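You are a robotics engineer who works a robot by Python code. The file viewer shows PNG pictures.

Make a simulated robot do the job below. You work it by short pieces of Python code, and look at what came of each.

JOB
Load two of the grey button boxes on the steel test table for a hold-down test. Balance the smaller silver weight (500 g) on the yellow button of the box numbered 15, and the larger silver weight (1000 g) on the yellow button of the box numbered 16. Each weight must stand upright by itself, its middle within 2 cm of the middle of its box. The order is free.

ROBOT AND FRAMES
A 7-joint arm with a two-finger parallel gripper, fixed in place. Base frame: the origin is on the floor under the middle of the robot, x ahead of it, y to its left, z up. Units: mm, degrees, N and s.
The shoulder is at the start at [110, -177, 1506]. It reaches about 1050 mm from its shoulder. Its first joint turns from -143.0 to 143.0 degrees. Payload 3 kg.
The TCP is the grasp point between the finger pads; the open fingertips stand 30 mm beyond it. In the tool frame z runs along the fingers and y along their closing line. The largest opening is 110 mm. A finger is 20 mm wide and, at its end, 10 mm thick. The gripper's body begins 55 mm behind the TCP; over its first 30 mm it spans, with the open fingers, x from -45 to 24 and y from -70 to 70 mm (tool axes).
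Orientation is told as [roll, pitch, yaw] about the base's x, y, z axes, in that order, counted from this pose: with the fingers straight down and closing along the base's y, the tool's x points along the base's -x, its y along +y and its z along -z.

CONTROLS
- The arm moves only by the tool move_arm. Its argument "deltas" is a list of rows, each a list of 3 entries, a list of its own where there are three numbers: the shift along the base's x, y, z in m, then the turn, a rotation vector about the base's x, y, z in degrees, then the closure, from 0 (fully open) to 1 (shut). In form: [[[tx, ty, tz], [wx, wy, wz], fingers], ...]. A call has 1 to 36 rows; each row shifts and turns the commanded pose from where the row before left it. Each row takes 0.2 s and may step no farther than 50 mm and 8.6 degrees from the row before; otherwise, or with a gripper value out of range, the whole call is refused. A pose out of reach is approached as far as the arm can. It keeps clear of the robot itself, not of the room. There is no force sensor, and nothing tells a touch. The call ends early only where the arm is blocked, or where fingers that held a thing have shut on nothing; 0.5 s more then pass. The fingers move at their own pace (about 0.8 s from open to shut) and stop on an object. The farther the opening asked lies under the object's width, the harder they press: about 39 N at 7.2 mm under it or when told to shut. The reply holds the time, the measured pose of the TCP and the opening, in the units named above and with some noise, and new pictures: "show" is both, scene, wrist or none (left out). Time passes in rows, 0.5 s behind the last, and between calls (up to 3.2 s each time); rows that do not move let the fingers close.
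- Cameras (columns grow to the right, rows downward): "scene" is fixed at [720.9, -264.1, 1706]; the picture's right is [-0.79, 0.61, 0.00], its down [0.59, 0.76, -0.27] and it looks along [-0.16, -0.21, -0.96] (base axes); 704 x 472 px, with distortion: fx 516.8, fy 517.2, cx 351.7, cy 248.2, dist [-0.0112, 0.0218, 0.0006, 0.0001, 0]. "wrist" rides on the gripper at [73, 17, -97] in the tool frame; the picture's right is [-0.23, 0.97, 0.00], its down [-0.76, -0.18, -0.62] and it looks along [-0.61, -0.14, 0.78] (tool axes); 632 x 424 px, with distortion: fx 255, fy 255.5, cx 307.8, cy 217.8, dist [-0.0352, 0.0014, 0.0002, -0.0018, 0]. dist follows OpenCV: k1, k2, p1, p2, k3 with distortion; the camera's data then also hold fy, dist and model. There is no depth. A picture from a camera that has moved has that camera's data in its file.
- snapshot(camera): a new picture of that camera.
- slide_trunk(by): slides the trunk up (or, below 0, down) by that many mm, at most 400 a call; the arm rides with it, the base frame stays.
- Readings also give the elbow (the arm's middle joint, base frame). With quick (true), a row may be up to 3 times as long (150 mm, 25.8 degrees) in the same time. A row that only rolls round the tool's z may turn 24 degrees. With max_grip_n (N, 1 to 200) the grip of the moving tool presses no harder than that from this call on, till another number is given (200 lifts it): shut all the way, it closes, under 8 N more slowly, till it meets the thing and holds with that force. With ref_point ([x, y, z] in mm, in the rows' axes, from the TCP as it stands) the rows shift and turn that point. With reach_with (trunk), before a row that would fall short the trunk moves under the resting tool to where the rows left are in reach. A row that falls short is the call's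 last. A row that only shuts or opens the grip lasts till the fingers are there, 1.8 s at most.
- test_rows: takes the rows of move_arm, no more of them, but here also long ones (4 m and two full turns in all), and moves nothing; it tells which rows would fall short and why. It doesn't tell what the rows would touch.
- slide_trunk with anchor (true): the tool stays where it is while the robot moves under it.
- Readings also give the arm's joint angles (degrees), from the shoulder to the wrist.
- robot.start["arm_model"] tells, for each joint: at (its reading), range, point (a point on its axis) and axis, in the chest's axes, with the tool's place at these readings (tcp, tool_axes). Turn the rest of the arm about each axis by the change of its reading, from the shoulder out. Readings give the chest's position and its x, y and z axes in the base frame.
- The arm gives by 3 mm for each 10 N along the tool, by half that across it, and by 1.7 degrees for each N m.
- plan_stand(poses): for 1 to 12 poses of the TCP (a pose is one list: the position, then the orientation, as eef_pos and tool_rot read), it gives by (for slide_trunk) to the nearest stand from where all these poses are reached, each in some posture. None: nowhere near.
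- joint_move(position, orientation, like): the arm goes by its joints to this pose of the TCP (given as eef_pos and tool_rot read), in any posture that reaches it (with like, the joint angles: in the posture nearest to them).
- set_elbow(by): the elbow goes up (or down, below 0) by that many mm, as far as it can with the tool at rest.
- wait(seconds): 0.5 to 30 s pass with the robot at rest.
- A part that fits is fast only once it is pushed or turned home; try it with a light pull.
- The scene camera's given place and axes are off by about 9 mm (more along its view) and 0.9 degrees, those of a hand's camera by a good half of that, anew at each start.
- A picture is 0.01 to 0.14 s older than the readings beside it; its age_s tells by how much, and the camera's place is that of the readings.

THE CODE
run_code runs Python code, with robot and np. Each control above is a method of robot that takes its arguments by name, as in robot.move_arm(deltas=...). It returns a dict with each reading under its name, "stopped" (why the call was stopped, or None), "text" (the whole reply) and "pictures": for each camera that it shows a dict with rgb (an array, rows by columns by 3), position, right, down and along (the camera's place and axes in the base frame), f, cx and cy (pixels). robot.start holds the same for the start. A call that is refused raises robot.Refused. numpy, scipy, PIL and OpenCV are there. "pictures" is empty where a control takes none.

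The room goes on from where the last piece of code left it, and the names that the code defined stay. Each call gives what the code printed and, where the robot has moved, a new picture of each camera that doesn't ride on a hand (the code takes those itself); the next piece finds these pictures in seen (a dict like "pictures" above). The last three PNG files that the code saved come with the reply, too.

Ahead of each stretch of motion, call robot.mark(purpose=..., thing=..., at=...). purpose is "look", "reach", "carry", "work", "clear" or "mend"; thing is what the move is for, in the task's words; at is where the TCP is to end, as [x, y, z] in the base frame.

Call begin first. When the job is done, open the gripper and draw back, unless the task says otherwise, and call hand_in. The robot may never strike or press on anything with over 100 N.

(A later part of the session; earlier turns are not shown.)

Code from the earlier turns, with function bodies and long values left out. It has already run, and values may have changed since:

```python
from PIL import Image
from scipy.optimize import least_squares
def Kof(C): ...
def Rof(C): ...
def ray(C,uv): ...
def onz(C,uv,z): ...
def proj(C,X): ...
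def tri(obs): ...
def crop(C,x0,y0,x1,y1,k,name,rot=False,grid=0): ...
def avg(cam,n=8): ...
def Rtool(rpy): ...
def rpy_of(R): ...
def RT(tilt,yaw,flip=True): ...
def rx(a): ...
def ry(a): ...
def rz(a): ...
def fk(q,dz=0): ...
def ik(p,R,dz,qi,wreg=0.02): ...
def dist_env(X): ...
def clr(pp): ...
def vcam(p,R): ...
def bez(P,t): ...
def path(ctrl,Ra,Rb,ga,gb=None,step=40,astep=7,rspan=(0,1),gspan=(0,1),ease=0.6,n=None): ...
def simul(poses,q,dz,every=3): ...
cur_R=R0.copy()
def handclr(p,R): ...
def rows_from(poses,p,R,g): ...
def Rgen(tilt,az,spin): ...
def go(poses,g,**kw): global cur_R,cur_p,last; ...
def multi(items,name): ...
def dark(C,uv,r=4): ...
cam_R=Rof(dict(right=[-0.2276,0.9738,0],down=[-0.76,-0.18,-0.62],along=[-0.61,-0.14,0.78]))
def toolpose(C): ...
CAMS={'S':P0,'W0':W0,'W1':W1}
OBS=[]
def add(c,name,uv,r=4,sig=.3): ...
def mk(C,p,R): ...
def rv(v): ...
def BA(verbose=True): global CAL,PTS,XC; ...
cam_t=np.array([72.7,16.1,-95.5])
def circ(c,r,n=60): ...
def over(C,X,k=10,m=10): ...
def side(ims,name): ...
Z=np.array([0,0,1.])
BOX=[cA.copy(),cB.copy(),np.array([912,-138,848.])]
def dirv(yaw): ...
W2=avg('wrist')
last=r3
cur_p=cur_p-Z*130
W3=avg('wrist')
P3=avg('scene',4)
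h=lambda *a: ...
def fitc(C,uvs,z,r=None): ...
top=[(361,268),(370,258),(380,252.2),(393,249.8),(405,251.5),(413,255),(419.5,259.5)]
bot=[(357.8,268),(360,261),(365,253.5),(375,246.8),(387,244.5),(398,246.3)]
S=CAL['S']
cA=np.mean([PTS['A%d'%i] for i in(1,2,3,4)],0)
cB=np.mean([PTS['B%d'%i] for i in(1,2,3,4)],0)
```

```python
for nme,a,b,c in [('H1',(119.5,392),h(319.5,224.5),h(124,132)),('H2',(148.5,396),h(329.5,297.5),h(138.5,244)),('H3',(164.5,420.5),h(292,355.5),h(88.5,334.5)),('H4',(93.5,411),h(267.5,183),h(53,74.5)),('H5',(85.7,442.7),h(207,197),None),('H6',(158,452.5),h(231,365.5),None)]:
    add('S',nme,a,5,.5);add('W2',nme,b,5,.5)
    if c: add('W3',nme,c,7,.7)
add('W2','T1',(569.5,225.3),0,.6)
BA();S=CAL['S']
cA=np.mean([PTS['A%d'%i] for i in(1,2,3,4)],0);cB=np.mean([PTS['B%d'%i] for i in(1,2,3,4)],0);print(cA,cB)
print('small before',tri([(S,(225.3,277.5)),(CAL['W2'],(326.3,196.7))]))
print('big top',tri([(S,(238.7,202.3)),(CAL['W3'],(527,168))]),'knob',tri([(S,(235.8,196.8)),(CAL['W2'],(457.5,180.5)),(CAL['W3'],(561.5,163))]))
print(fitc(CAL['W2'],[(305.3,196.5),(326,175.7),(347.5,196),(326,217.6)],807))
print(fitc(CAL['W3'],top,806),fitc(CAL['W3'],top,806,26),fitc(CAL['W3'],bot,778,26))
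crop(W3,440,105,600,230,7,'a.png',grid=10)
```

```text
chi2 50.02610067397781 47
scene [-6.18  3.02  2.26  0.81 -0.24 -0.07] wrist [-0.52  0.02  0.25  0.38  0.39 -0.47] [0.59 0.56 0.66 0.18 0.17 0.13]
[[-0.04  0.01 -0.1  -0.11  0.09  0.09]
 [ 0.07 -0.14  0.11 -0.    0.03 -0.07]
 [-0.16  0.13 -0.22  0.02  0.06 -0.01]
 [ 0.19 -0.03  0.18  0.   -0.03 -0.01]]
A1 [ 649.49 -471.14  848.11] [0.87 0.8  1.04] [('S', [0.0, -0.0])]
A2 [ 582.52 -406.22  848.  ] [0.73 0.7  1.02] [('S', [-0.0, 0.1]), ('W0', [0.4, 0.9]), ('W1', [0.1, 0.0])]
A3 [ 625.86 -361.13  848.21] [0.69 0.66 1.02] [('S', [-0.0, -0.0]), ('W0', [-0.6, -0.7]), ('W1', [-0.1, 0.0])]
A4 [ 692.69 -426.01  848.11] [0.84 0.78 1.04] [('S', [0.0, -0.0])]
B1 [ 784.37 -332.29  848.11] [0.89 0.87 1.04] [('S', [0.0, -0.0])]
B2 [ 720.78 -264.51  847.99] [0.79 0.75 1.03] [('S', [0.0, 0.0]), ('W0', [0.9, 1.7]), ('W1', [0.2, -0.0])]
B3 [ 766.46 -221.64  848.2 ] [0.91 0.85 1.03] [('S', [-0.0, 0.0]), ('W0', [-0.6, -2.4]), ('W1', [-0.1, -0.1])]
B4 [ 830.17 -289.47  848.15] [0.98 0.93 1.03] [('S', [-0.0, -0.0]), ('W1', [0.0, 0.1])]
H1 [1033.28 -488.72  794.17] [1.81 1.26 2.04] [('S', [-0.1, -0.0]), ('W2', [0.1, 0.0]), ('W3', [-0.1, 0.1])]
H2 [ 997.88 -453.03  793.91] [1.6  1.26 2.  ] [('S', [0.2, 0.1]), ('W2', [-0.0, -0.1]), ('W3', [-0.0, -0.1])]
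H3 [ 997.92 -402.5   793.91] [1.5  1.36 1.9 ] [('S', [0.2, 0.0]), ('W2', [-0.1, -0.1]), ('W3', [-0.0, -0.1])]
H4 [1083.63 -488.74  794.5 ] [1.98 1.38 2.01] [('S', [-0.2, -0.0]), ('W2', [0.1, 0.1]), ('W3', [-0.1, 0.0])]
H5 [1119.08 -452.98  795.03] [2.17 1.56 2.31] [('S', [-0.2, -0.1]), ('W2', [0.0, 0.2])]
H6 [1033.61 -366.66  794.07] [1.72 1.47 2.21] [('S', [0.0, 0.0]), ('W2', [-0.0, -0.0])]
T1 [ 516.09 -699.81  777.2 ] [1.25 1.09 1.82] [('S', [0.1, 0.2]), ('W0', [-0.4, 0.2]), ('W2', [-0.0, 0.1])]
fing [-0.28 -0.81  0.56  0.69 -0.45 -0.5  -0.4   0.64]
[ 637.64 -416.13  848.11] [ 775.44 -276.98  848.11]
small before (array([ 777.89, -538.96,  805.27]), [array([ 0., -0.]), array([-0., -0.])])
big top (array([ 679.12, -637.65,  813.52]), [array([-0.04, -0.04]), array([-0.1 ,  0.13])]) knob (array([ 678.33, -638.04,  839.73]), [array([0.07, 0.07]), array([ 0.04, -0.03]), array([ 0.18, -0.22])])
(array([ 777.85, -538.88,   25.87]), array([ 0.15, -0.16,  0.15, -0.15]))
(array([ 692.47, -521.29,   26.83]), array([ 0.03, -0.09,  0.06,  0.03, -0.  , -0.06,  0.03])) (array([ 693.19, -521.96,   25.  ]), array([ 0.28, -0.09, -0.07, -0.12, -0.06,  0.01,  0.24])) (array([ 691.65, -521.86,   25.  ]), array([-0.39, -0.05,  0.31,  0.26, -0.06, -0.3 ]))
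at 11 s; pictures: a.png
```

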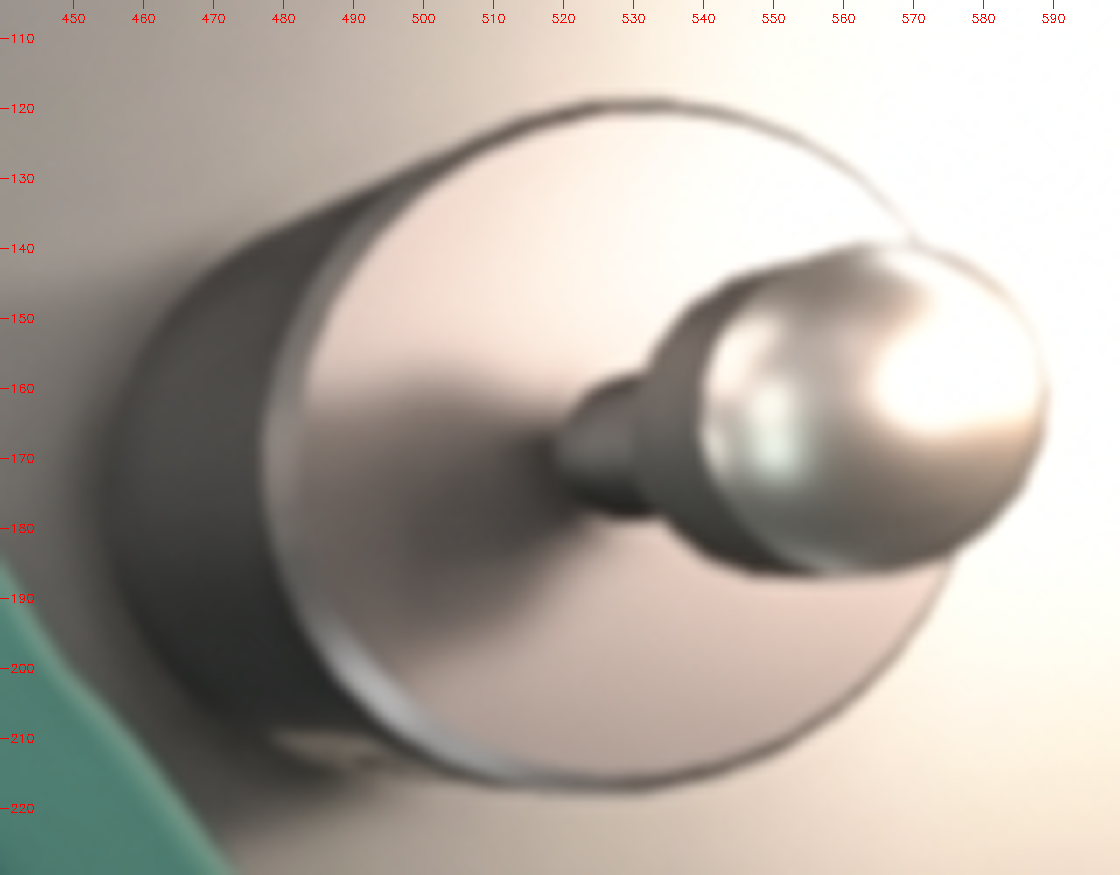

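```python
wS=np.array([692.7,-521.7,777.]);wB=np.array([678.7,-637.8,777.]);BOX[0]=cA.copy();BOX[1]=cB.copy()
def boxpts(lo,hi,n=5): return np.array(np.meshgrid(*[np.linspace(a,b,n) for a,b in zip(lo,hi)])).reshape(3,-1).T
def hand(wd):
    h_=wd/2
    return np.concatenate([boxpts((-10,h_,-55),(10,h_+14,30)),boxpts((-10,-h_-14,-55),(10,-h_,30)),boxpts((-24,-70,-100),(24,70,-55),9),boxpts((-45,-25,-105),(-24,25,-55)),boxpts((-42,-42,-140),(42,42,-100))])
uA=(PTS['A1']-PTS['A2']);uA[2]=0;uA/=np.linalg.norm(uA);vA=np.cross(Z,uA)
def dA(X):
    d=X-cA;return np.sqrt(np.maximum(abs(d@uA)-54,0)**2+np.maximum(abs(d@vA)-39,0)**2+np.maximum(d[:,2],0)**2).min()
qn=np.array(last['joint angles'])
for tilt in(0,5,10,15):
    for yaw in(-45,-35,-25):
        R=RT(tilt,yaw);t_=np.radians(tilt);g=wS-(17*np.sin(t_)-2)*dirv(yaw)+Z*(6+30*np.cos(t_)+10*np.sin(t_))
        out=f"{tilt} {yaw} clear {dA(g+hand(80)@R.T):.0f}"
        for p,Rr in((g,R),(g+Z*110,R),(cB+Z*75,RT(tilt,yaw+20)),(cB+Z*42,RT(tilt,yaw+20))):
            q,e,pp=ik(p,Rr,-130,qn);out+=f" | e{e:.0f} {q.round().astype(int).tolist()}"
        print(out)
        print('     ',robot.test_rows(deltas=rows_from([(g+Z*75,R),(g,R),(g+Z*110,R),(cB+Z*75,RT(tilt,yaw+20)),(cB+Z*42,RT(tilt,yaw+20)),(cB+Z*120,RT(tilt+10,yaw+20))],cur_p,cur_R,.25))['text'])
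```

```text
0 -45 clear 26 | e6 [30, 26, 0, 1, 0, -27, -166] | e0 [11, 28, 13, 4, 3, -33, -172] | e0 [-14, 27, 15, 5, 5, -34, -170] | e0 [-11, 26, 13, 4, 5, -32, -170]
      would fall short: row 2 (row 2: the arm can't take that pose from this posture; short by 13.0 mm and 0.0 degrees; another posture of the arm reaches the last pose; with reach_with the robot looks for a place from which the rows are in reach)
0 -35 clear 24 | e9 [39, 27, -6, 0, -2, -27, -172] | e0 [43, 26, -9, 7, -4, -35, -172] | e0 [15, 24, -5, 10, -3, -37, -172] | e0 [15, 24, -4, 8, -3, -35, -172]
      would fall short: row 2 (row 2: joint 7 at its end (1 is at the shoulder); short by 25.0 mm and 0.0 degrees; another posture of the arm reaches the last pose; with reach_with the robot looks for a place from which the rows are in reach)
0 -25 clear 22 | e29 [54, 28, -16, -2, -6, -25, -172] | e17 [60, 31, -20, 0, 0, -29, -172] | e8 [37, 30, -20, 0, 0, -30, -172] | e10 [36, 29, -19, -1, -2, -28, -172]
      would fall short: row 1, 2, 3, 4, 5 (row 1: joint 7 at its end (1 is at the shoulder); short by 12.0 mm and 6.0 degrees; another posture of the arm reaches the last pose; with reach_with the robot looks for a place from which the rows are in reach)
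5 -45 clear 19 | e0 [12, 24, 12, 3, 6, -28, -170] | e0 [3, 25, 19, 8, 9, -34, -172] | e0 [-23, 25, 21, 7, 9, -34, -171] | e0 [-21, 24, 20, 6, 10, -32, -170]
      every row is in reach
5 -35 clear 18 | e0 [44, 23, -9, 6, -7, -29, -172] | e0 [50, 23, -14, 10, -11, -36, -172] | e0 [22, 22, -10, 12, -10, -38, -172] | e0 [21, 22, -9, 12, -9, -36, -172]
      every row is in reach
5 -25 clear 17 | e67 [10, 16, 14, 15, 18, -34, -172] | e60 [9, 18, 19, 18, 26, -39, -172] | e50 [-12, 18, 18, 17, 24, -39, -172] | e51 [-11, 18, 16, 17, 22, -38, -172]
      would fall short: row 1, 2, 3 (row 1: joint 7 at its end (1 is at the shoulder); short by 3.0 mm and 2.0 degrees; another posture of the arm reaches the last pose; with reach_with the robot looks for a place from which the rows are in reach)
10 -45 clear 13 | e0 [1, 22, 19, 5, 13, -27, -171] | e0 [-5, 23, 25, 9, 15, -33, -172] | e0 [-29, 23, 26, 8, 15, -33, -170] | e0 [-28, 22, 25, 8, 16, -32, -169]
      every row is in reach
10 -35 clear 13 | e0 [52, 20, -16, 9, -16, -30, -172] | e13 [16, 20, 12, 16, 13, -38, -172] | e4 [-4, 20, 10, 16, 11, -38, -172] | e4 [-4, 19, 10, 15, 10, -36, -172]
      every row is in reach
10 -25 clear 13 | e56 [6, 15, 19, 16, 25, -33, -172] | e48 [9, 17, 20, 18, 30, -38, -172] | e40 [-12, 17, 19, 18, 27, -38, -172] | e41 [-13, 17, 19, 17, 27, -37, -172]
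      would fall short: row 6 (row 6: joint 3, 7 at its end (1 is at the shoulder); short by 19.0 mm and 3.0 degrees; another posture of the arm reaches the last pose; with reach_with the robot looks for a place from which the rows are in reach)
15 -45 clear 8 | e0 [-7, 20, 24, 7, 20, -27, -170] | e0 [-14, 22, 31, 8, 21, -31, -172] | e0 [-35, 21, 30, 9, 22, -32, -168] | e0 [-33, 20, 28, 9, 23, -31, -167]
      every row is in reach
15 -35 clear 8 | e9 [14, 17, 12, 14, 14, -31, -172] | e3 [12, 18, 16, 17, 19, -37, -172] | e0 [-20, 19, 23, 14, 25, -35, -172] | e0 [-20, 18, 22, 14, 24, -34, -172]
      would fall short: row 6 (row 6: joint 3, 7 at its end (1 is at the shoulder); short by 20.0 mm and 3.0 degrees; another posture of the arm reaches the last pose; with reach_with the robot looks for a place from which the rows are in reach)
15 -25 clear 8 | e45 [4, 14, 21, 16, 29, -31, -172] | e36 [7, 16, 22, 19, 34, -37, -172] | e29 [-14, 16, 21, 19, 31, -37, -172] | e30 [-15, 16, 21, 18, 30, -35, -172]
      would fall short: row 6 (row 6: joint 2, 3 at its end (1 is at the shoulder); short by 47.0 mm and 6.0 degrees; another posture of the arm reaches the last pose; with reach_with the robot looks for a place from which the rows are in reach)
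at 11 s; pictures: scene
```

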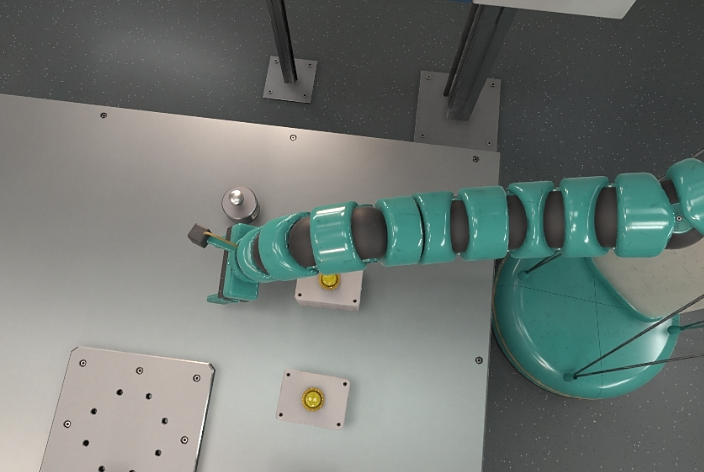

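```python
yS=-48;tS=6;RS=RT(tS,yS);gS=wS+Z*36.5
bias=np.array([-2.0,0.8,1.0])   # measured minus my commanded
cur_p=cur_p+bias
hS=gS+Z*70
rows,poses=path([cur_p,(cur_p+hS)/2+Z*25,hS],cur_R,RS,0.25,step=25,astep=5.5)
print(len(rows));q=simul(poses,qn,-130,1)
t=robot.test_rows(deltas=rows+rows_from([(gS,RS),(gS+Z*110,RS),(cB+Z*75,RT(tS,-28)),(cB+Z*42,RT(tS,-28))],hS,RS,.25))['text'];print(t)
if t.startswith('every'):
    robot.mark(purpose='reach',thing='smaller silver weight (500 g)',at=gS.round().tolist())
    r4=go(poses,.25)
    W4=avg('wrist');Image.fromarray(W4['rgb']).resize((1264,848),Image.LANCZOS).save('w.png');print(toolpose(W4)[0])
```

```text
7
0 [ 763. -531.  877.] [  -9.   20.   24.    8.   15.  -23. -167.] e0 arm141 hand64
1 [ 753. -530.  883.] [  -9.   21.   24.    8.   15.  -24. -168.] e0 arm151 hand68
2 [ 740. -528.  889.] [  -8.   22.   24.    7.   15.  -26. -169.] e0 arm161 hand73
3 [ 725. -526.  891.] [  -7.   23.   24.    7.   13.  -28. -170.] e0 arm168 hand76
4 [ 711. -524.  890.] [  -4.   24.   23.    6.   12.  -29. -170.] e0 arm170 hand72
5 [ 699. -523.  887.] [  -2.   24.   21.    6.   10.  -30. -170.] e0 arm168 hand61
6 [ 693. -522.  884.] [   0.   25.   20.    5.    9.  -31. -170.] e0 arm166 hand54
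every row is in reach
clock: 13.2
eef_pos: [692.8, -523.2, 881.9]
tool_rot: [0.1, 5.9, 131.8]
width: 83.0
joint angles: [1.9, 23.5, 19.4, 7.3, 11.1, -32.5, -168.3]
elbow: [497.7, -371.1, 1126.2]
joints allow a turn about the tool's z of: [340.0, 0.0]
trunk travel left (down, up): [-683.0, 207.0]
chest position: [2.4, -3.2, 1288.2]
chest axes: [[1.0, 0.0, -0.0021], [0.0, 1.0, 0.0023], [0.0021, -0.0023, 1.0]]
stopped None | err [ 0.1 -1.5 -1.6] [ 0.01  0.14 -0.21]
[ 692.94 -523.63  883.92]
at 13 s; pictures: scene, w.png
```

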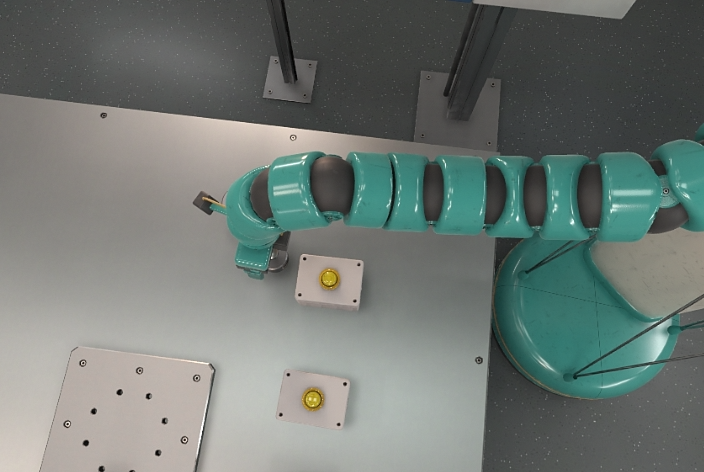

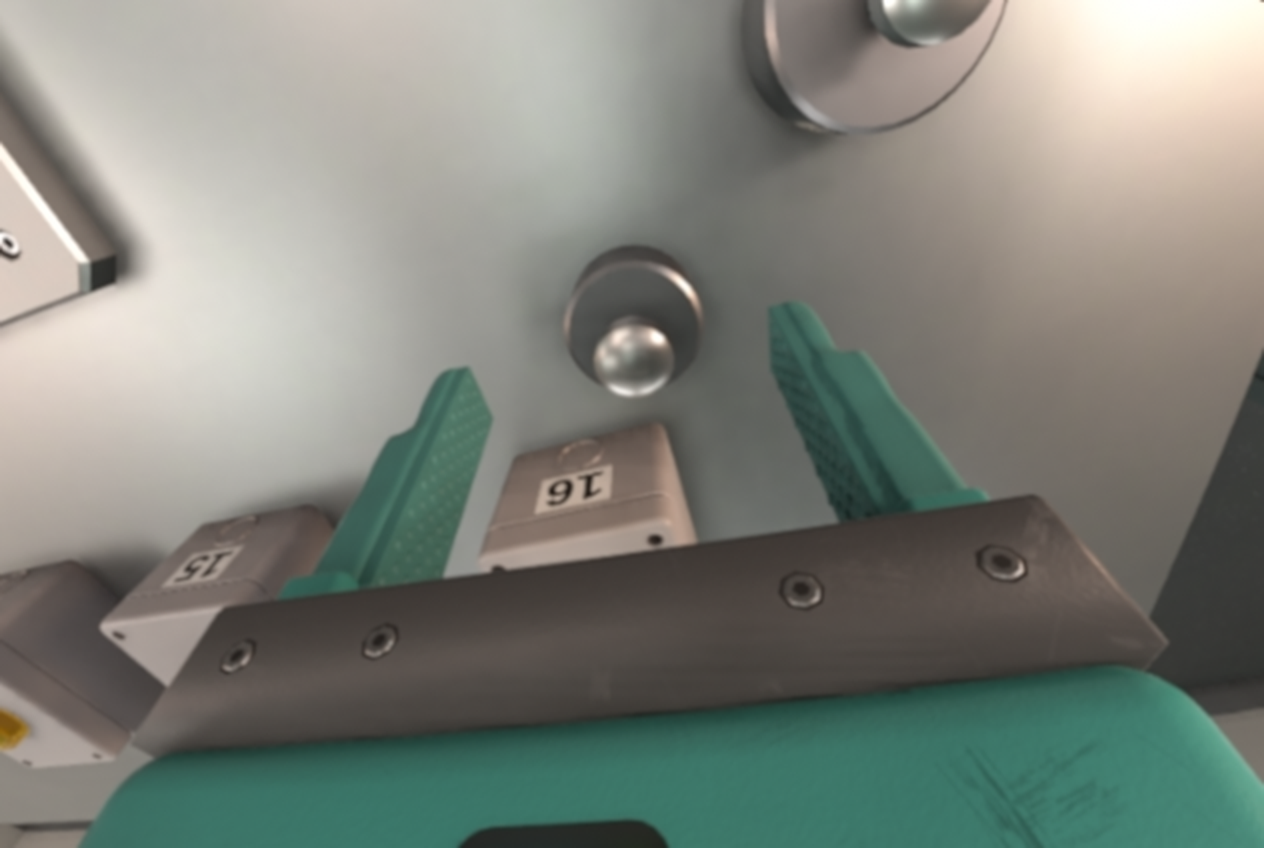

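```python
CAMS['W4']=W4
add('W4','A1',h(655,540),6,.3);add('W4','B4',h(119,635),5,.4)
BA();S=CAL['S']
cA=np.mean([PTS['A%d'%i] for i in(1,2,3,4)],0);cB=np.mean([PTS['B%d'%i] for i in(1,2,3,4)],0);print(cA,cB)
def cyl(c,r,hh,kz): return [circ(c+Z*1,r),circ(c+Z*hh,r),circ(c+Z*kz,12.5)]
side([over(CAL['W4'],cyl(wS,26,27.5,53),8),over(CAL['W3'],cyl(wB,32,35,61),6)],'a.png')
```

```text
chi2 61.05934665231575 51
scene [-9.07  3.97  2.03  0.73 -0.4  -0.22] wrist [-0.76 -0.68 -0.15  0.08  0.57 -0.45] [0.53 0.45 0.64 0.12 0.15 0.12]
[[ 0.1   0.09  0.26 -0.09  0.06  0.06]
 [ 0.14 -0.05  0.96 -0.01 -0.04 -0.06]
 [-0.4   0.53 -0.3   0.06  0.08 -0.01]
 [ 0.12 -0.03  0.13  0.   -0.02 -0.01]
 [ 0.13 -0.57 -1.08 -0.09  0.02  0.02]]
A1 [ 648.5  -470.54  850.24] [0.6  0.58 0.78] [('S', [0.1, 0.0]), ('W4', [-0.0, -0.1])]
A2 [ 582.   -405.78  850.05] [0.59 0.61 0.78] [('S', [-0.1, 0.0]), ('W0', [0.8, 1.1]), ('W1', [0.1, 0.0])]
A3 [ 625.41 -360.83  850.26] [0.57 0.59 0.78] [('S', [-0.0, 0.0]), ('W0', [-0.3, -0.6]), ('W1', [-0.0, 0.0])]
A4 [ 691.79 -425.77  850.19] [0.67 0.65 0.8 ] [('S', [0.0, 0.0])]
B1 [ 783.51 -332.54  850.19] [0.74 0.73 0.8 ] [('S', [-0.0, 0.0])]
B2 [ 720.23 -264.69  850.05] [0.69 0.67 0.79] [('S', [0.1, 0.1]), ('W0', [0.8, 1.7]), ('W1', [0.2, -0.1])]
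B3 [ 765.82 -222.12  850.24] [0.8  0.75 0.79] [('S', [0.0, -0.0]), ('W0', [-0.8, -2.4]), ('W1', [-0.2, -0.1])]
B4 [ 829.36 -289.99  850.27] [0.82 0.77 0.78] [('S', [-0.1, -0.0]), ('W1', [-0.0, 0.1]), ('W4', [0.1, -0.1])]
H1 [1032.54 -490.05  794.58] [1.69 1.01 1.91] [('S', [-0.1, -0.0]), ('W2', [0.1, 0.0]), ('W3', [-0.1, 0.0])]
H2 [ 997.29 -454.35  794.21] [1.49 1.   1.87] [('S', [0.2, 0.0]), ('W2', [-0.0, -0.1]), ('W3', [0.0, -0.1])]
H3 [ 997.63 -403.87  793.81] [1.41 1.09 1.79] [('S', [0.1, 0.0]), ('W2', [-0.0, -0.1]), ('W3', [0.0, -0.0])]
H4 [1082.99 -490.22  794.71] [1.86 1.1  1.9 ] [('S', [-0.1, -0.0]), ('W2', [0.1, 0.1]), ('W3', [-0.0, -0.0])]
H5 [1118.82 -454.64  794.75] [2.08 1.25 2.24] [('S', [-0.1, -0.1]), ('W2', [0.0, 0.1])]
H6 [1033.54 -368.06  793.56] [1.64 1.21 2.12] [('S', [-0.0, -0.0]), ('W2', [0.0, 0.0])]
T1 [ 515.04 -699.2   777.99] [1.08 1.06 1.79] [('S', [0.0, 0.2]), ('W0', [-0.8, 0.4]), ('W2', [-0.1, 0.3])]
fing [-0.1  -0.41  0.72  1.12 -0.54 -0.59 -0.43  0.52]
[ 636.93 -415.73  850.18] [ 774.73 -277.33  850.19]
at 13 s; pictures: a.png
```

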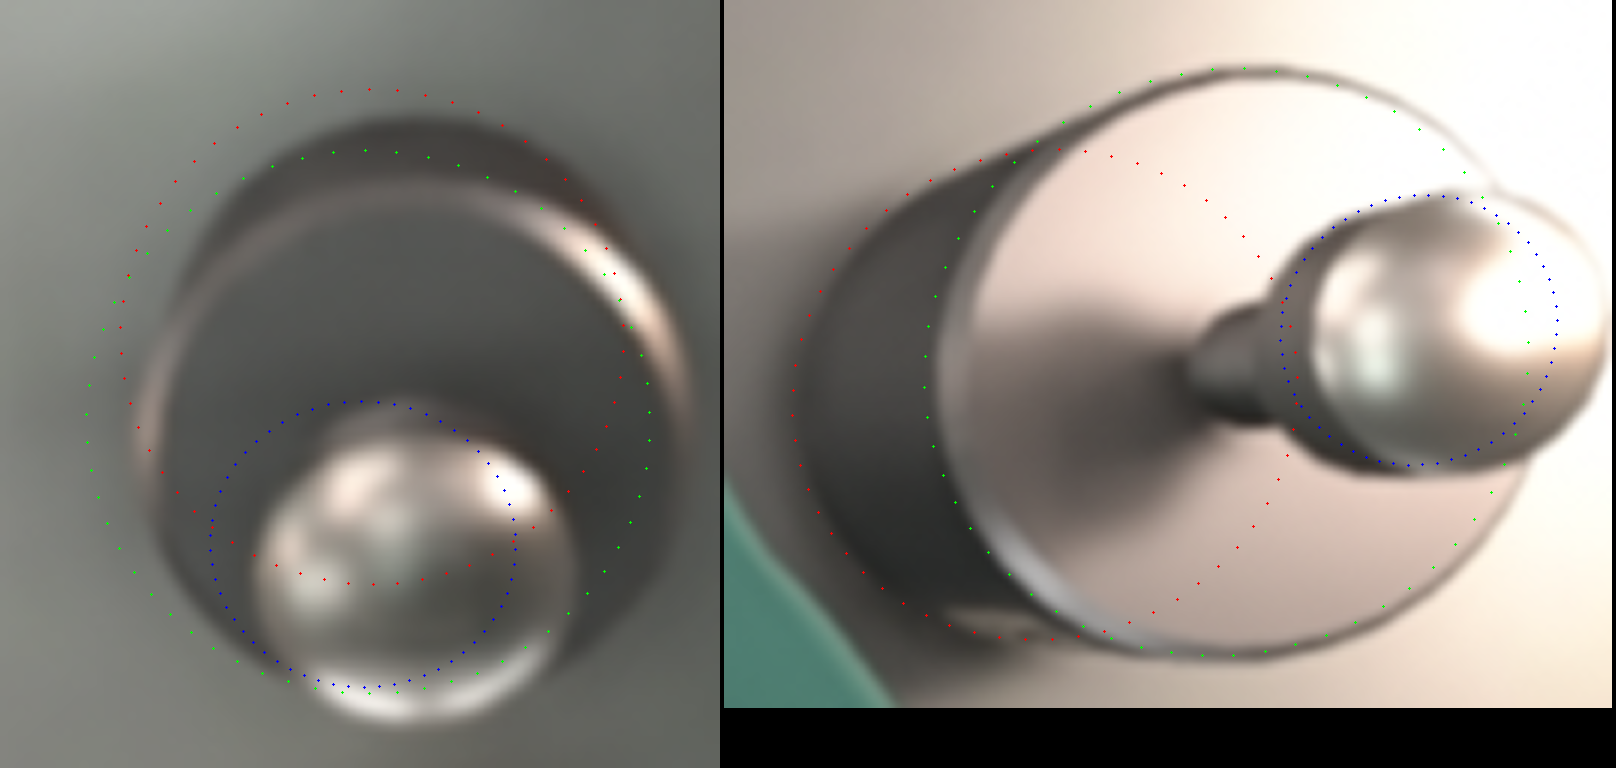

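```python
C=CAL['W4'];uv=proj(C,np.concatenate(cyl(wS,26,27.5,53)));o=uv.min(0).astype(int)-10
tp=[np.array(u)/8-.5+o for u in[(134,440),(175,310),(260,222),(410,177),(560,218),(660,320),(694,430),(655,590),(200,600)]]
bt=[np.array(u)/8-.5+o for u in[(210,225),(290,148),(415,116),(530,148),(600,205)]]
print(fitc(C,tp,805),fitc(C,bt,779,25.6))
wS=np.r_[fitc(C,tp,805)[0][:2],778.]
Pn=avg('scene',4);Sn=mk(Pn,S['position'],Rof(S))
side([over(C,cyl(wS,25.6,27,53),8),over(Sn,cyl(wS,25.6,27,53),12)],'a.png')
BOX[0]=cA.copy();BOX[1]=cB.copy()
gS=wS+Z*36.5+dirv(yS)*1
print(gS,dA(gS+hand(83)@RS.T),np.min(np.linalg.norm((gS+hand(83)@RS.T-wB)[:,:2],axis=1))-32)
```

```text
(array([ 687.92, -522.36,   25.71]), array([ 0.44,  0.16,  0.18,  0.02, -0.28, -0.31, -0.06,  0.59, -0.74])) (array([ 688.15, -521.9 ,   25.  ]), array([-0.26,  0.15,  0.2 , -0.07, -0.15]))
[ 688.59 -523.11  814.5 ] 16.130674006127695 30.116699674780847
at 13 s; pictures: a.png
```

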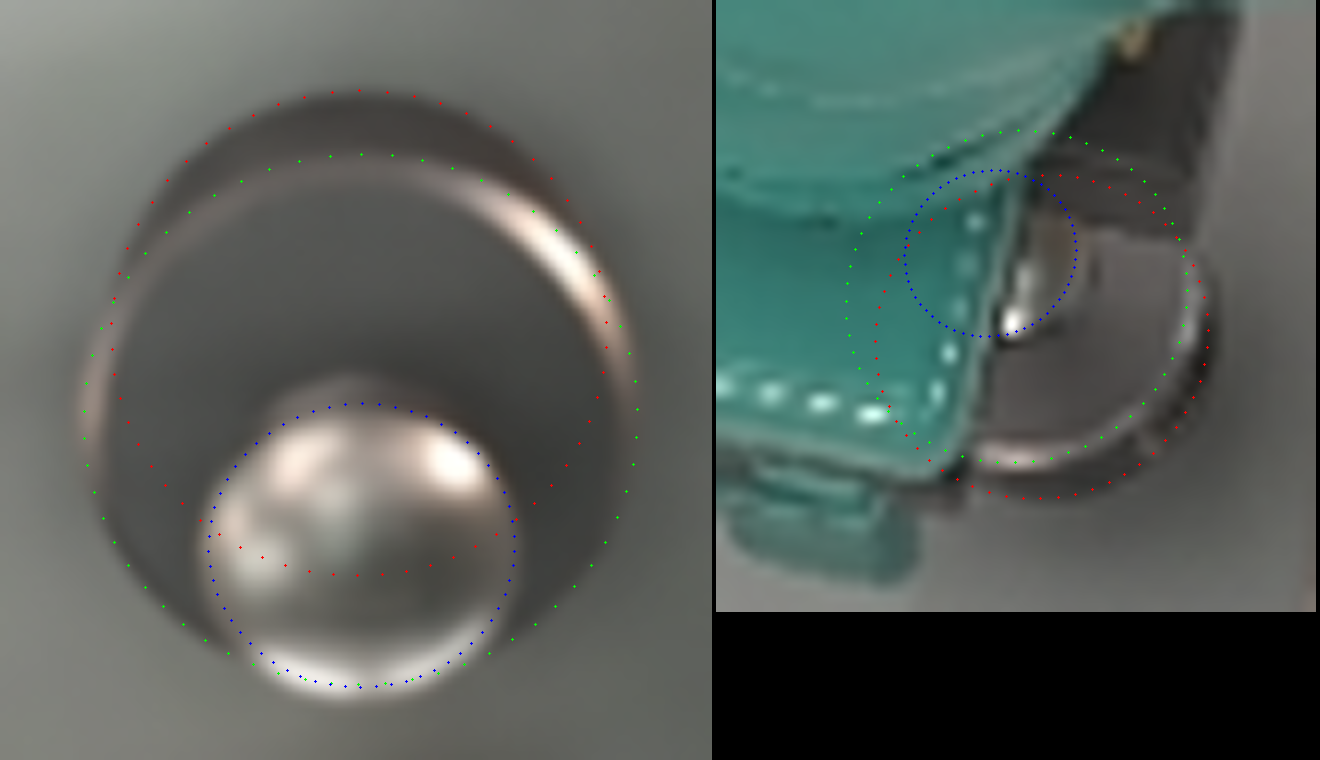

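```python
def wcal(C):
    p,R=toolpose(C);return mk(C,p+R@(cam_t+XC[6:9]),R@rv(XC[9:12])@cam_R)
def wshot(name='w.png',n=6):
    Wn=avg('wrist',n);Image.fromarray(Wn['rgb']).resize((1264,848),Image.LANCZOS).save(name);print('tool by cam',toolpose(Wn)[0]);return Wn
cur_p=np.array([693,-523.7,882.6]);gS=wS+Z*36.5
rows,poses=path([cur_p,gS+Z*45,gS],cur_R,RS,0.25,step=18)
t=robot.test_rows(deltas=rows)['text'];print(len(rows),t)
if t.startswith('every'):
    r5=go(poses,.25);W5=wshot()
    side([over(wcal(W5),cyl(wS,25.6,27,53),6)],'a.png')
```

```text
5 every row is in reach
clock: 15.4
eef_pos: [691.2, -516.3, 814.1]
tool_rot: [0.1, 6.0, 131.9]
width: 83.0
joint angles: [6.8, 22.0, 15.5, 6.5, 10.7, -29.7, -166.4]
elbow: [493.5, -372.1, 1082.4]
joints allow a turn about the tool's z of: [340.0, -10.0]
trunk travel left (down, up): [-683.0, 207.0]
chest position: [2.3, -3.2, 1288.2]
chest axes: [[1.0, 0.0, -0.0021], [0.0, 1.0, 0.0023], [0.0021, -0.0023, 1.0]]
stopped None | err [ 3.28  6.06 -0.4 ] [-0.07  0.07 -0.11]
tool by cam [ 689.58 -518.03  815.9 ]
at 15 s; pictures: scene, w.png, a.png
```

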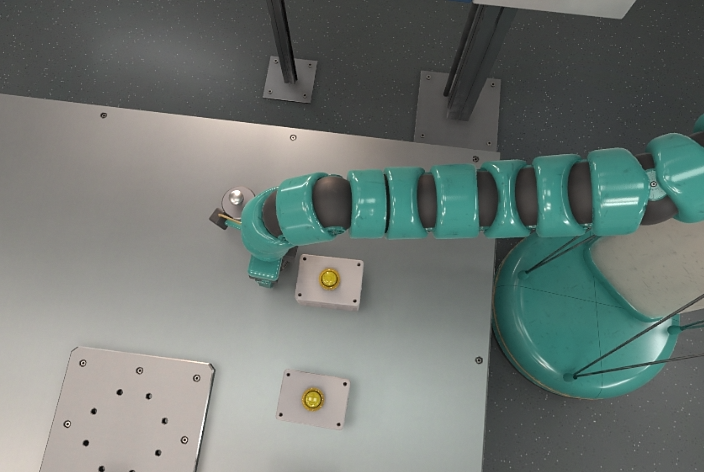

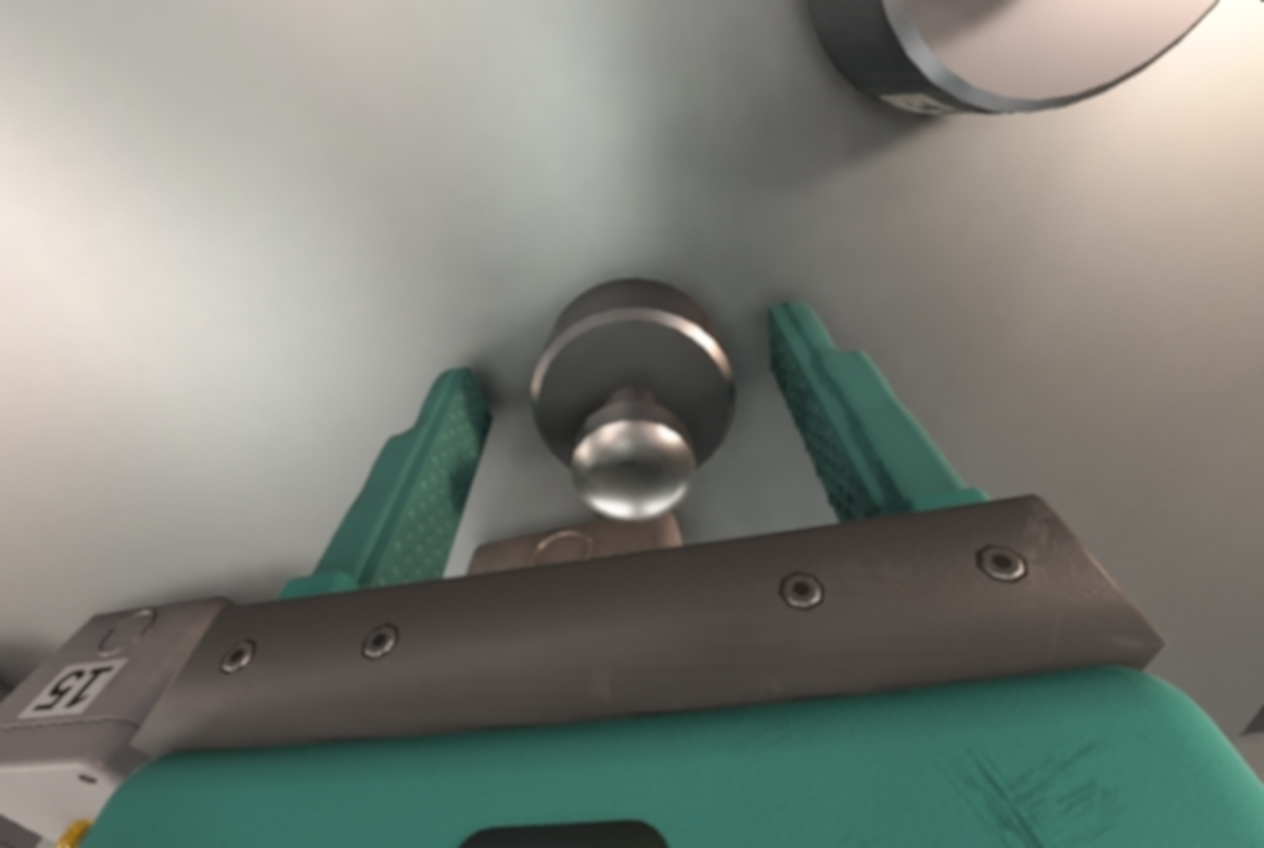

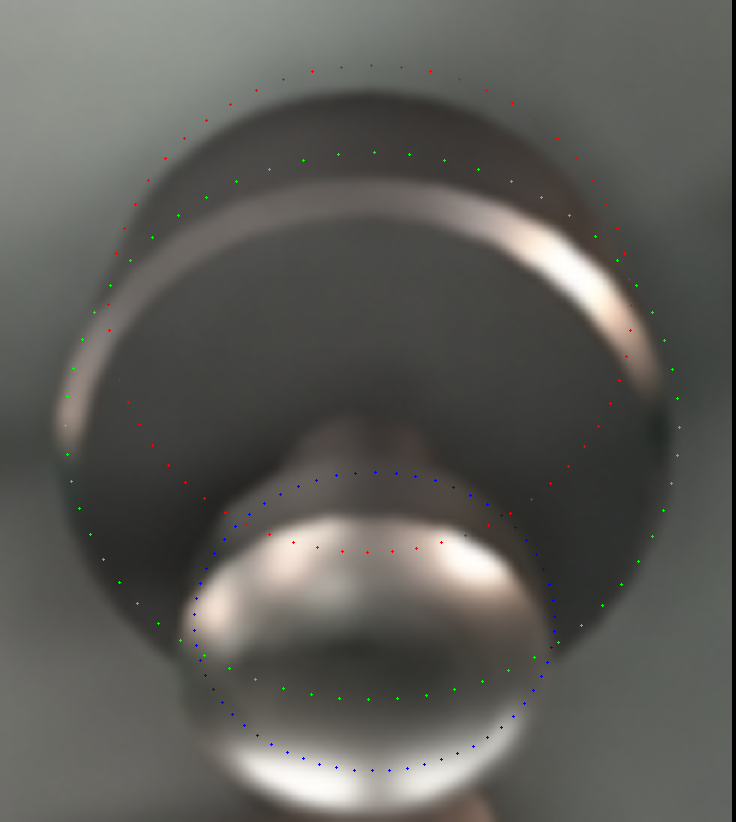

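```python
W5b=avg('wrist',6);print(toolpose(W5b)[0],np.abs(W5b['rgb'].astype(float)-W5['rgb']).mean())
C=wcal(W5);uv=proj(C,np.concatenate(cyl(wS,25.6,27,53)));o=uv.min(0).astype(int)-10
tp=[np.array(u)/6-.5+o for u in[(54,430),(100,310),(200,218),(365,177),(540,225),(635,315),(672,440),(635,580),(100,590)]]
c=fitc(C,tp,805);print(c)
p,R=toolpose(W5);d=np.r_[c[0][:2],0]-p;print('ahead',d@dirv(yS),'left',d@dirv(yS+90))
multi([(W5,255,125,380,270,5),(W5b,255,125,380,270,5)],'a.png')
```

```text
[ 689.58 -518.03  815.9 ] 2.561814594777486
(array([ 687.41, -520.09,   26.02]), array([ 0.17, -0.07,  0.03, -0.06, -0.04,  0.11, -0.06,  0.03, -0.1 ]))
ahead 0.08800698857108026 left -2.991054192926334
at 15 s; pictures: a.png
```

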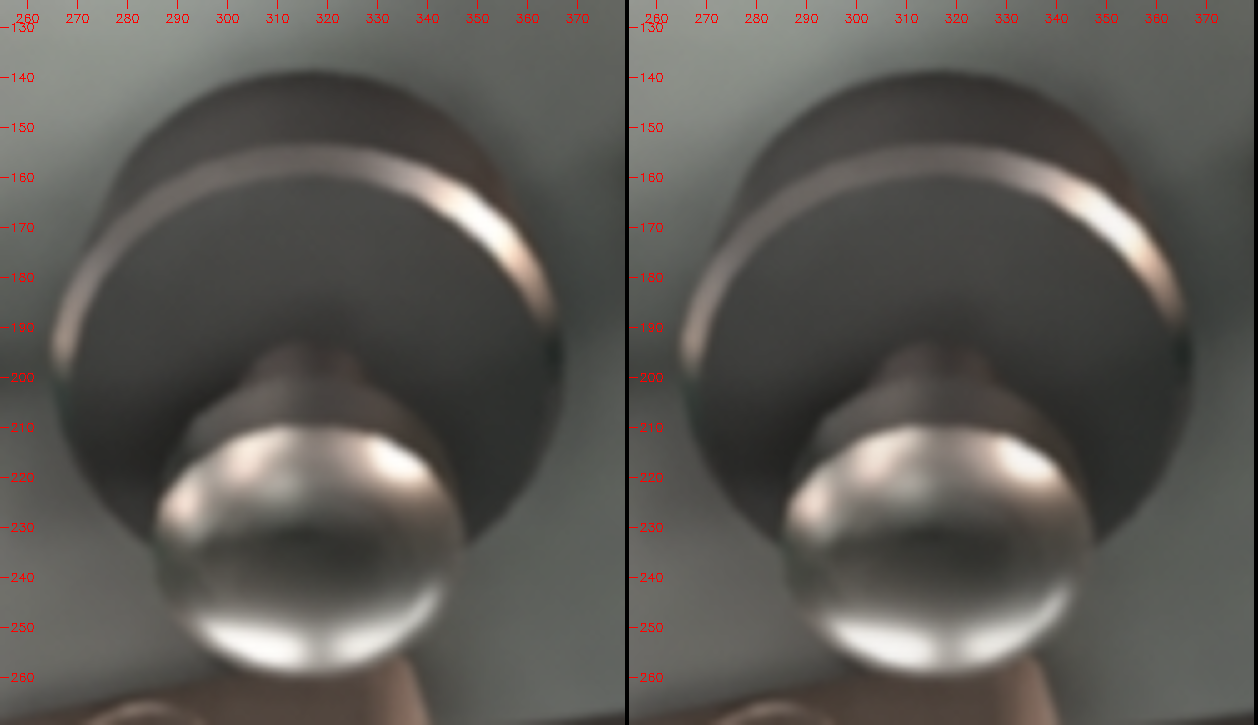

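```python
cur_p=np.array([689.6,-518,815.3])
p1=cur_p-2*dirv(yS+90)
r6=go([(p1,RS),(p1,RS),(p1,RS)],[0.3,1,1],max_grip_n=35)
W6=wshot()
RB=RT(tS,-28);hB=np.r_[cB[:2],860+37+22]
rows,poses=path([cur_p,cur_p+[4,-4,165],hB+[-5,-40,35],hB],cur_R,RB,1,step=26)
_,dense=path([cur_p,cur_p+[4,-4,165],hB+[-5,-40,35],hB],cur_R,RB,1,n=80)
print(len(rows),min(dA(circ(p-Z*37,26)) for p,_ in dense),min(dA(p+hand(52)@R.T) for p,R in dense))
print(robot.test_rows(deltas=rows+rows_from([(hB-Z*32,RB)],hB,RB,1))['text'])
q=simul(poses,np.array(last['joint angles']),-130)
```

```text
clock: 17.9
eef_pos: [686.5, -521.0, 814.2]
tool_rot: [0.1, 5.7, 132.0]
width: 51.1
joint angles: [7.2, 22.1, 15.4, 6.4, 10.5, -29.6, -167.0]
elbow: [492.4, -373.4, 1081.4]
joints allow a turn about the tool's z of: [340.0, -10.0]
trunk travel left (down, up): [-683.0, 207.0]
chest position: [2.8, -3.6, 1288.1]
chest axes: [[1.0, 0.0, -0.0025], [0.0, 1.0, 0.0027], [0.0025, -0.0027, 1.0]]
stopped None | err [-1.61 -1.66 -1.1 ] [ 0.16  0.27 -0.01]
tool by cam [ 688.39 -522.2   814.39]
17 23.06547856722321 17.488918307858498
every row is in reach
0 [ 688. -519.  825.] [   8.   22.   15.    6.   10.  -30. -168.] e0 arm108 hand14
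3 [ 694. -510.  874.] [   2.   23.   19.    8.   12.  -32. -171.] e0 arm153 hand46
6 [ 712. -466.  924.] [  -6.   23.   22.    9.   14.  -35. -171.] e0 arm199 hand44
9 [ 738. -397.  944.] [ -13.   24.   23.   10.   14.  -36. -170.] e0 arm222 hand53
12 [ 760. -331.  940.] [ -17.   24.   22.   10.   13.  -36. -167.] e0 arm215 hand49
15 [ 773. -285.  925.] [ -19.   23.   20.    9.   12.  -35. -166.] e0 arm199 hand34
16 [ 775. -277.  919.] [ -19.   23.   19.    9.   12.  -35. -165.] e0 arm193 hand28
at 18 s; pictures: scene, w.png
```

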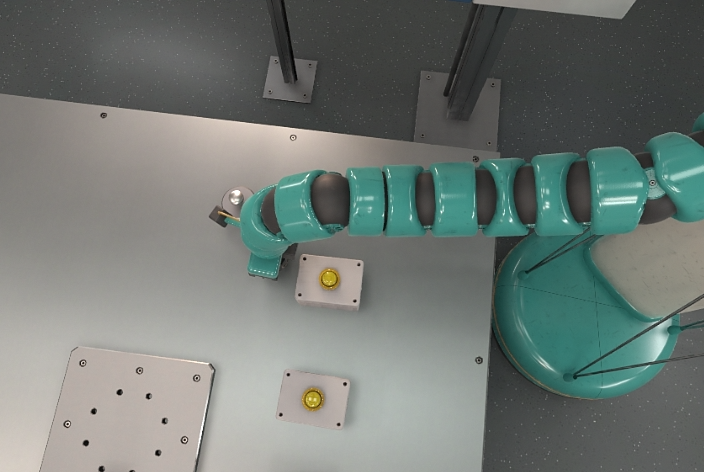

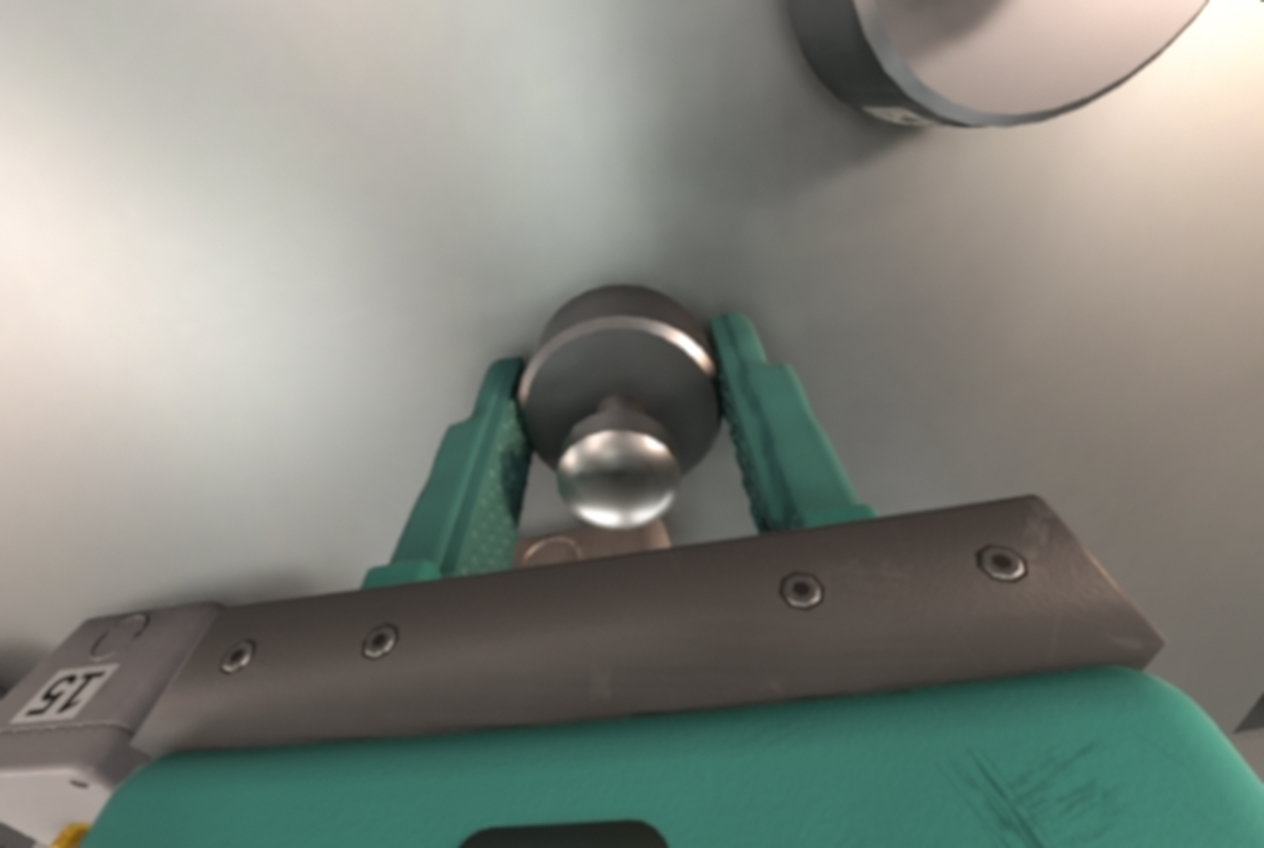

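```python
cur_p=np.array([687.5,-521.3,814.4])
rows,poses=path([cur_p,cur_p+[4,-4,165],hB+[-5,-40,35],hB],cur_R,RB,1,step=26)
robot.mark(purpose='carry',thing='smaller silver weight (500 g) to the yellow button of box 15',at=[round(cB[0]),round(cB[1]),893])
r7=go(poses,1);W7=wshot();P7=avg('scene',4)
```

```text
clock: 21.8
eef_pos: [775.0, -277.8, 920.7]
tool_rot: [-0.3, 5.8, 151.9]
width: 51.1
joint angles: [-14.8, 22.2, 17.1, 11.6, 12.8, -36.7, -163.1]
elbow: [537.4, -224.0, 1123.5]
joints allow a turn about the tool's z of: [340.0, -10.0]
trunk travel left (down, up): [-683.0, 207.0]
chest position: [3.0, -2.6, 1291.4]
chest axes: [[1.0, 0.0, -0.0029], [0.0, 1.0, 0.0016], [0.0029, -0.0016, 1.0]]
stopped None | err [ 0.27 -0.47  1.7 ] [ 0.36  0.04 -0.07]
tool by cam [ 773.94 -280.05  921.19]
at 22 s; pictures: scene, w.png
```

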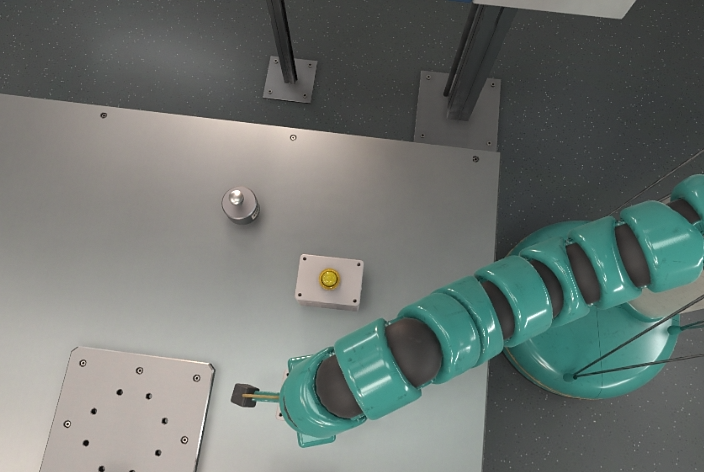

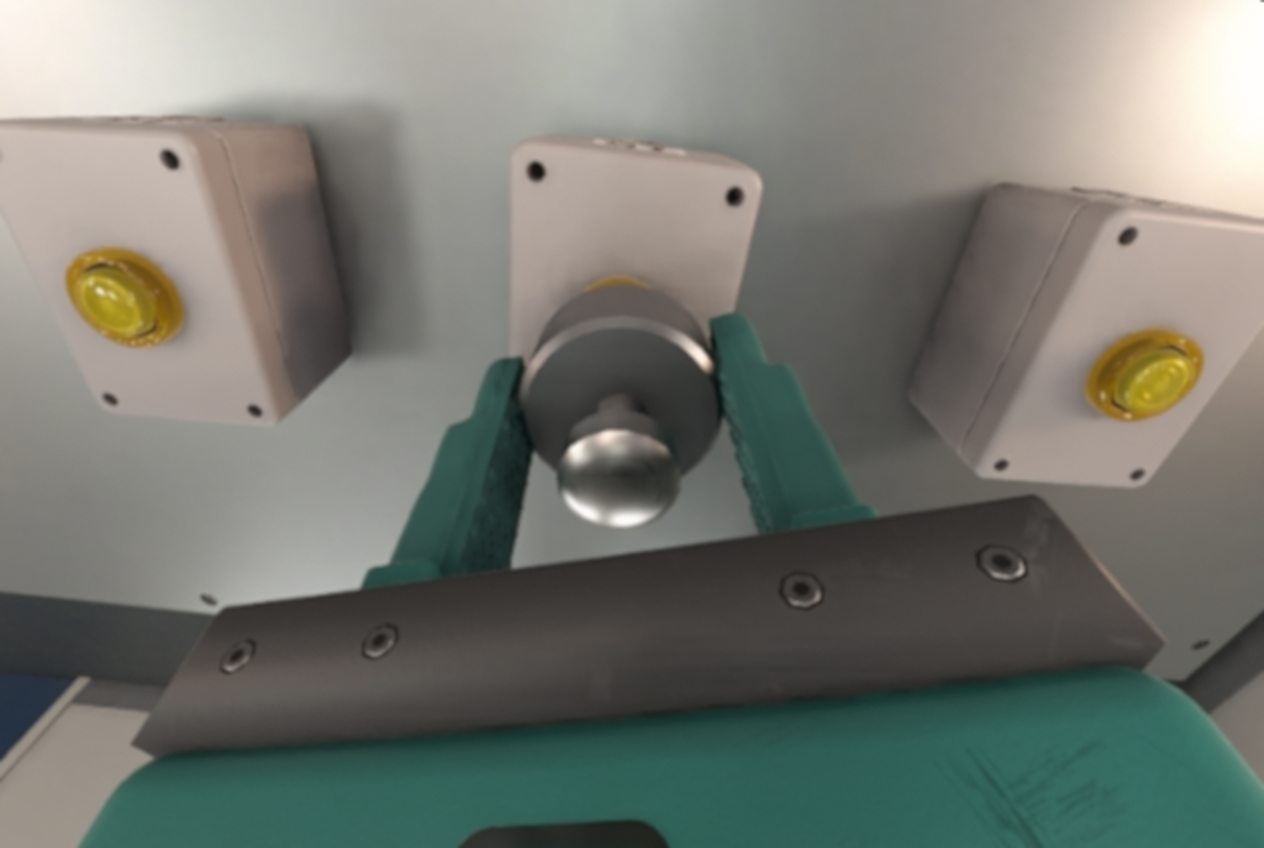

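```python
CAMS['W7']=W7
for nme,uv,r_ in [('B4',(536,171),7),('B1',(735,196),7),('A4',(1128,235),7),('A3',(1001,464.5),5),('A2',(1137,474),5)]: add('W7',nme,h(*uv),r_,.3)
add('W7','T2',h(208.5,599),0,.6);add('S','T2',(478.7,360),0,.5)
add('W7','T3',h(1200.5,645),0,.6);add('S','T3',(475.5,158.7),0,.5)
BA();S=CAL['S']
cA=np.mean([PTS['A%d'%i] for i in(1,2,3,4)],0);cB=np.mean([PTS['B%d'%i] for i in(1,2,3,4)],0);print(cA,cB)
C=CAL['W7']
crop(W7,250,130,370,270,7,'a.png',grid=10)
btn=lambda c:[circ(c+Z*0,18.3),circ(c+Z*6,13.5),circ(c+Z*10,11.5)]
side([over(C,btn(cA),10),over(CAL['W1'],btn(cB),10)],'b.png')
```

```text
chi2 55506.37301320782 63
scene [ 175.84  340.37 -375.91  -33.81   15.56   -2.75] wrist [21.48  4.8  -5.77  4.55 -6.54 -6.13] [0.59 0.48 0.63 0.11 0.14 0.11]
[[ 11.92 -10.36   2.31  -1.62  -0.49  -2.48]
 [ 23.94  -6.75   5.55  -0.86  -0.56  -2.84]
 [-14.42  -4.02   8.41  -1.58   3.33  -0.02]
 [-10.62   5.57  -4.55  -0.19   0.54   1.11]
 [  5.13  -0.01 -13.68  -1.65   0.68  -0.28]
 [-17.69  12.16   5.71   5.48  -2.05   3.34]]
A1 [ 647.1  -479.53  862.11] [0.56 0.6  0.67] [('S', [0.2, -1.4]), ('W4', [-1.0, -0.2])]
A2 [ 604.35 -411.38  862.1 ] [0.57 0.55 0.67] [('S', [-3.5, -1.1]), ('W0', [-1.5, 4.6]), ('W1', [2.3, 1.2]), ('W7', [-3.3, 0.4])]
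A3 [ 643.4  -362.51  863.29] [0.51 0.51 0.67] [('S', [-0.3, -7.7]), ('W0', [-1.4, 1.6]), ('W1', [3.9, 0.0]), ('W7', [-9.7, -9.9])]
A4 [ 706.03 -412.57  861.76] [0.53 0.56 0.68] [('S', [-3.9, 5.2]), ('W7', [2.8, 6.7])]
B1 [ 777.11 -313.37  862.54] [0.54 0.56 0.68] [('S', [2.1, -2.1]), ('W7', [-1.8, -3.0])]
B2 [ 736.16 -258.17  859.99] [0.56 0.58 0.67] [('S', [1.9, -2.2]), ('W0', [-2.3, 1.5]), ('W1', [-3.9, -2.5])]
B3 [ 773.95 -216.39  862.18] [0.63 0.62 0.68] [('S', [3.3, 0.9]), ('W0', [-4.2, -4.1]), ('W1', [-0.7, -5.7])]
B4 [ 814.25 -266.72  867.49] [0.6  0.61 0.67] [('S', [2.4, 0.2]), ('W1', [-0.1, 4.4]), ('W4', [1.5, -3.1]), ('W7', [1.4, -5.3])]
H1 [ 947.4  -467.06  835.13] [0.89 0.84 1.12] [('S', [-0.3, -0.1]), ('W2', [-0.1, -0.1]), ('W3', [0.2, 0.4])]
H2 [ 920.95 -437.36  832.47] [0.82 0.84 1.09] [('S', [-0.4, -0.7]), ('W2', [-1.7, -2.6]), ('W3', [1.6, 3.4])]
H3 [ 919.44 -390.04  829.94] [0.8  0.88 1.07] [('S', [-1.1, -0.6]), ('W2', [-1.9, -3.4]), ('W3', [2.4, 5.3])]
H4 [ 983.45 -463.13  834.73] [0.96 0.88 1.14] [('S', [-1.8, 0.2]), ('W2', [1.7, 2.1]), ('W3', [-0.7, -0.9])]
H5 [1006.02 -428.45  834.49] [1.   1.03 1.24] [('S', [-5.3, -0.8]), ('W2', [2.7, 4.4])]
H6 [ 940.84 -353.22  830.13] [0.88 0.98 1.18] [('S', [-0.8, 0.0]), ('W2', [0.5, 0.8])]
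T1 [ 516.23 -704.54  880.69] [1.01 0.94 1.13] [('S', [1.7, 26.5]), ('W0', [-1.8, 9.8]), ('W2', [9.4, 5.5])]
T2 [720.02 -97.57 979.93] [0.86 0.93 0.95] [('W7', [30.7, 50.5]), ('S', [-17.4, 36.3])]
T3 [ 210.77 -522.87  772.14] [3.73 2.23 2.35] [('W7', [11.9, 12.4]), ('S', [6.3, 18.5])]
fing [  4.89 -19.75   2.31 -21.05 -12.49   6.26 -15.59   1.81]
[ 650.22 -416.5   862.31] [ 775.37 -263.66  863.05]
at 22 s; pictures: a.png, b.png
```

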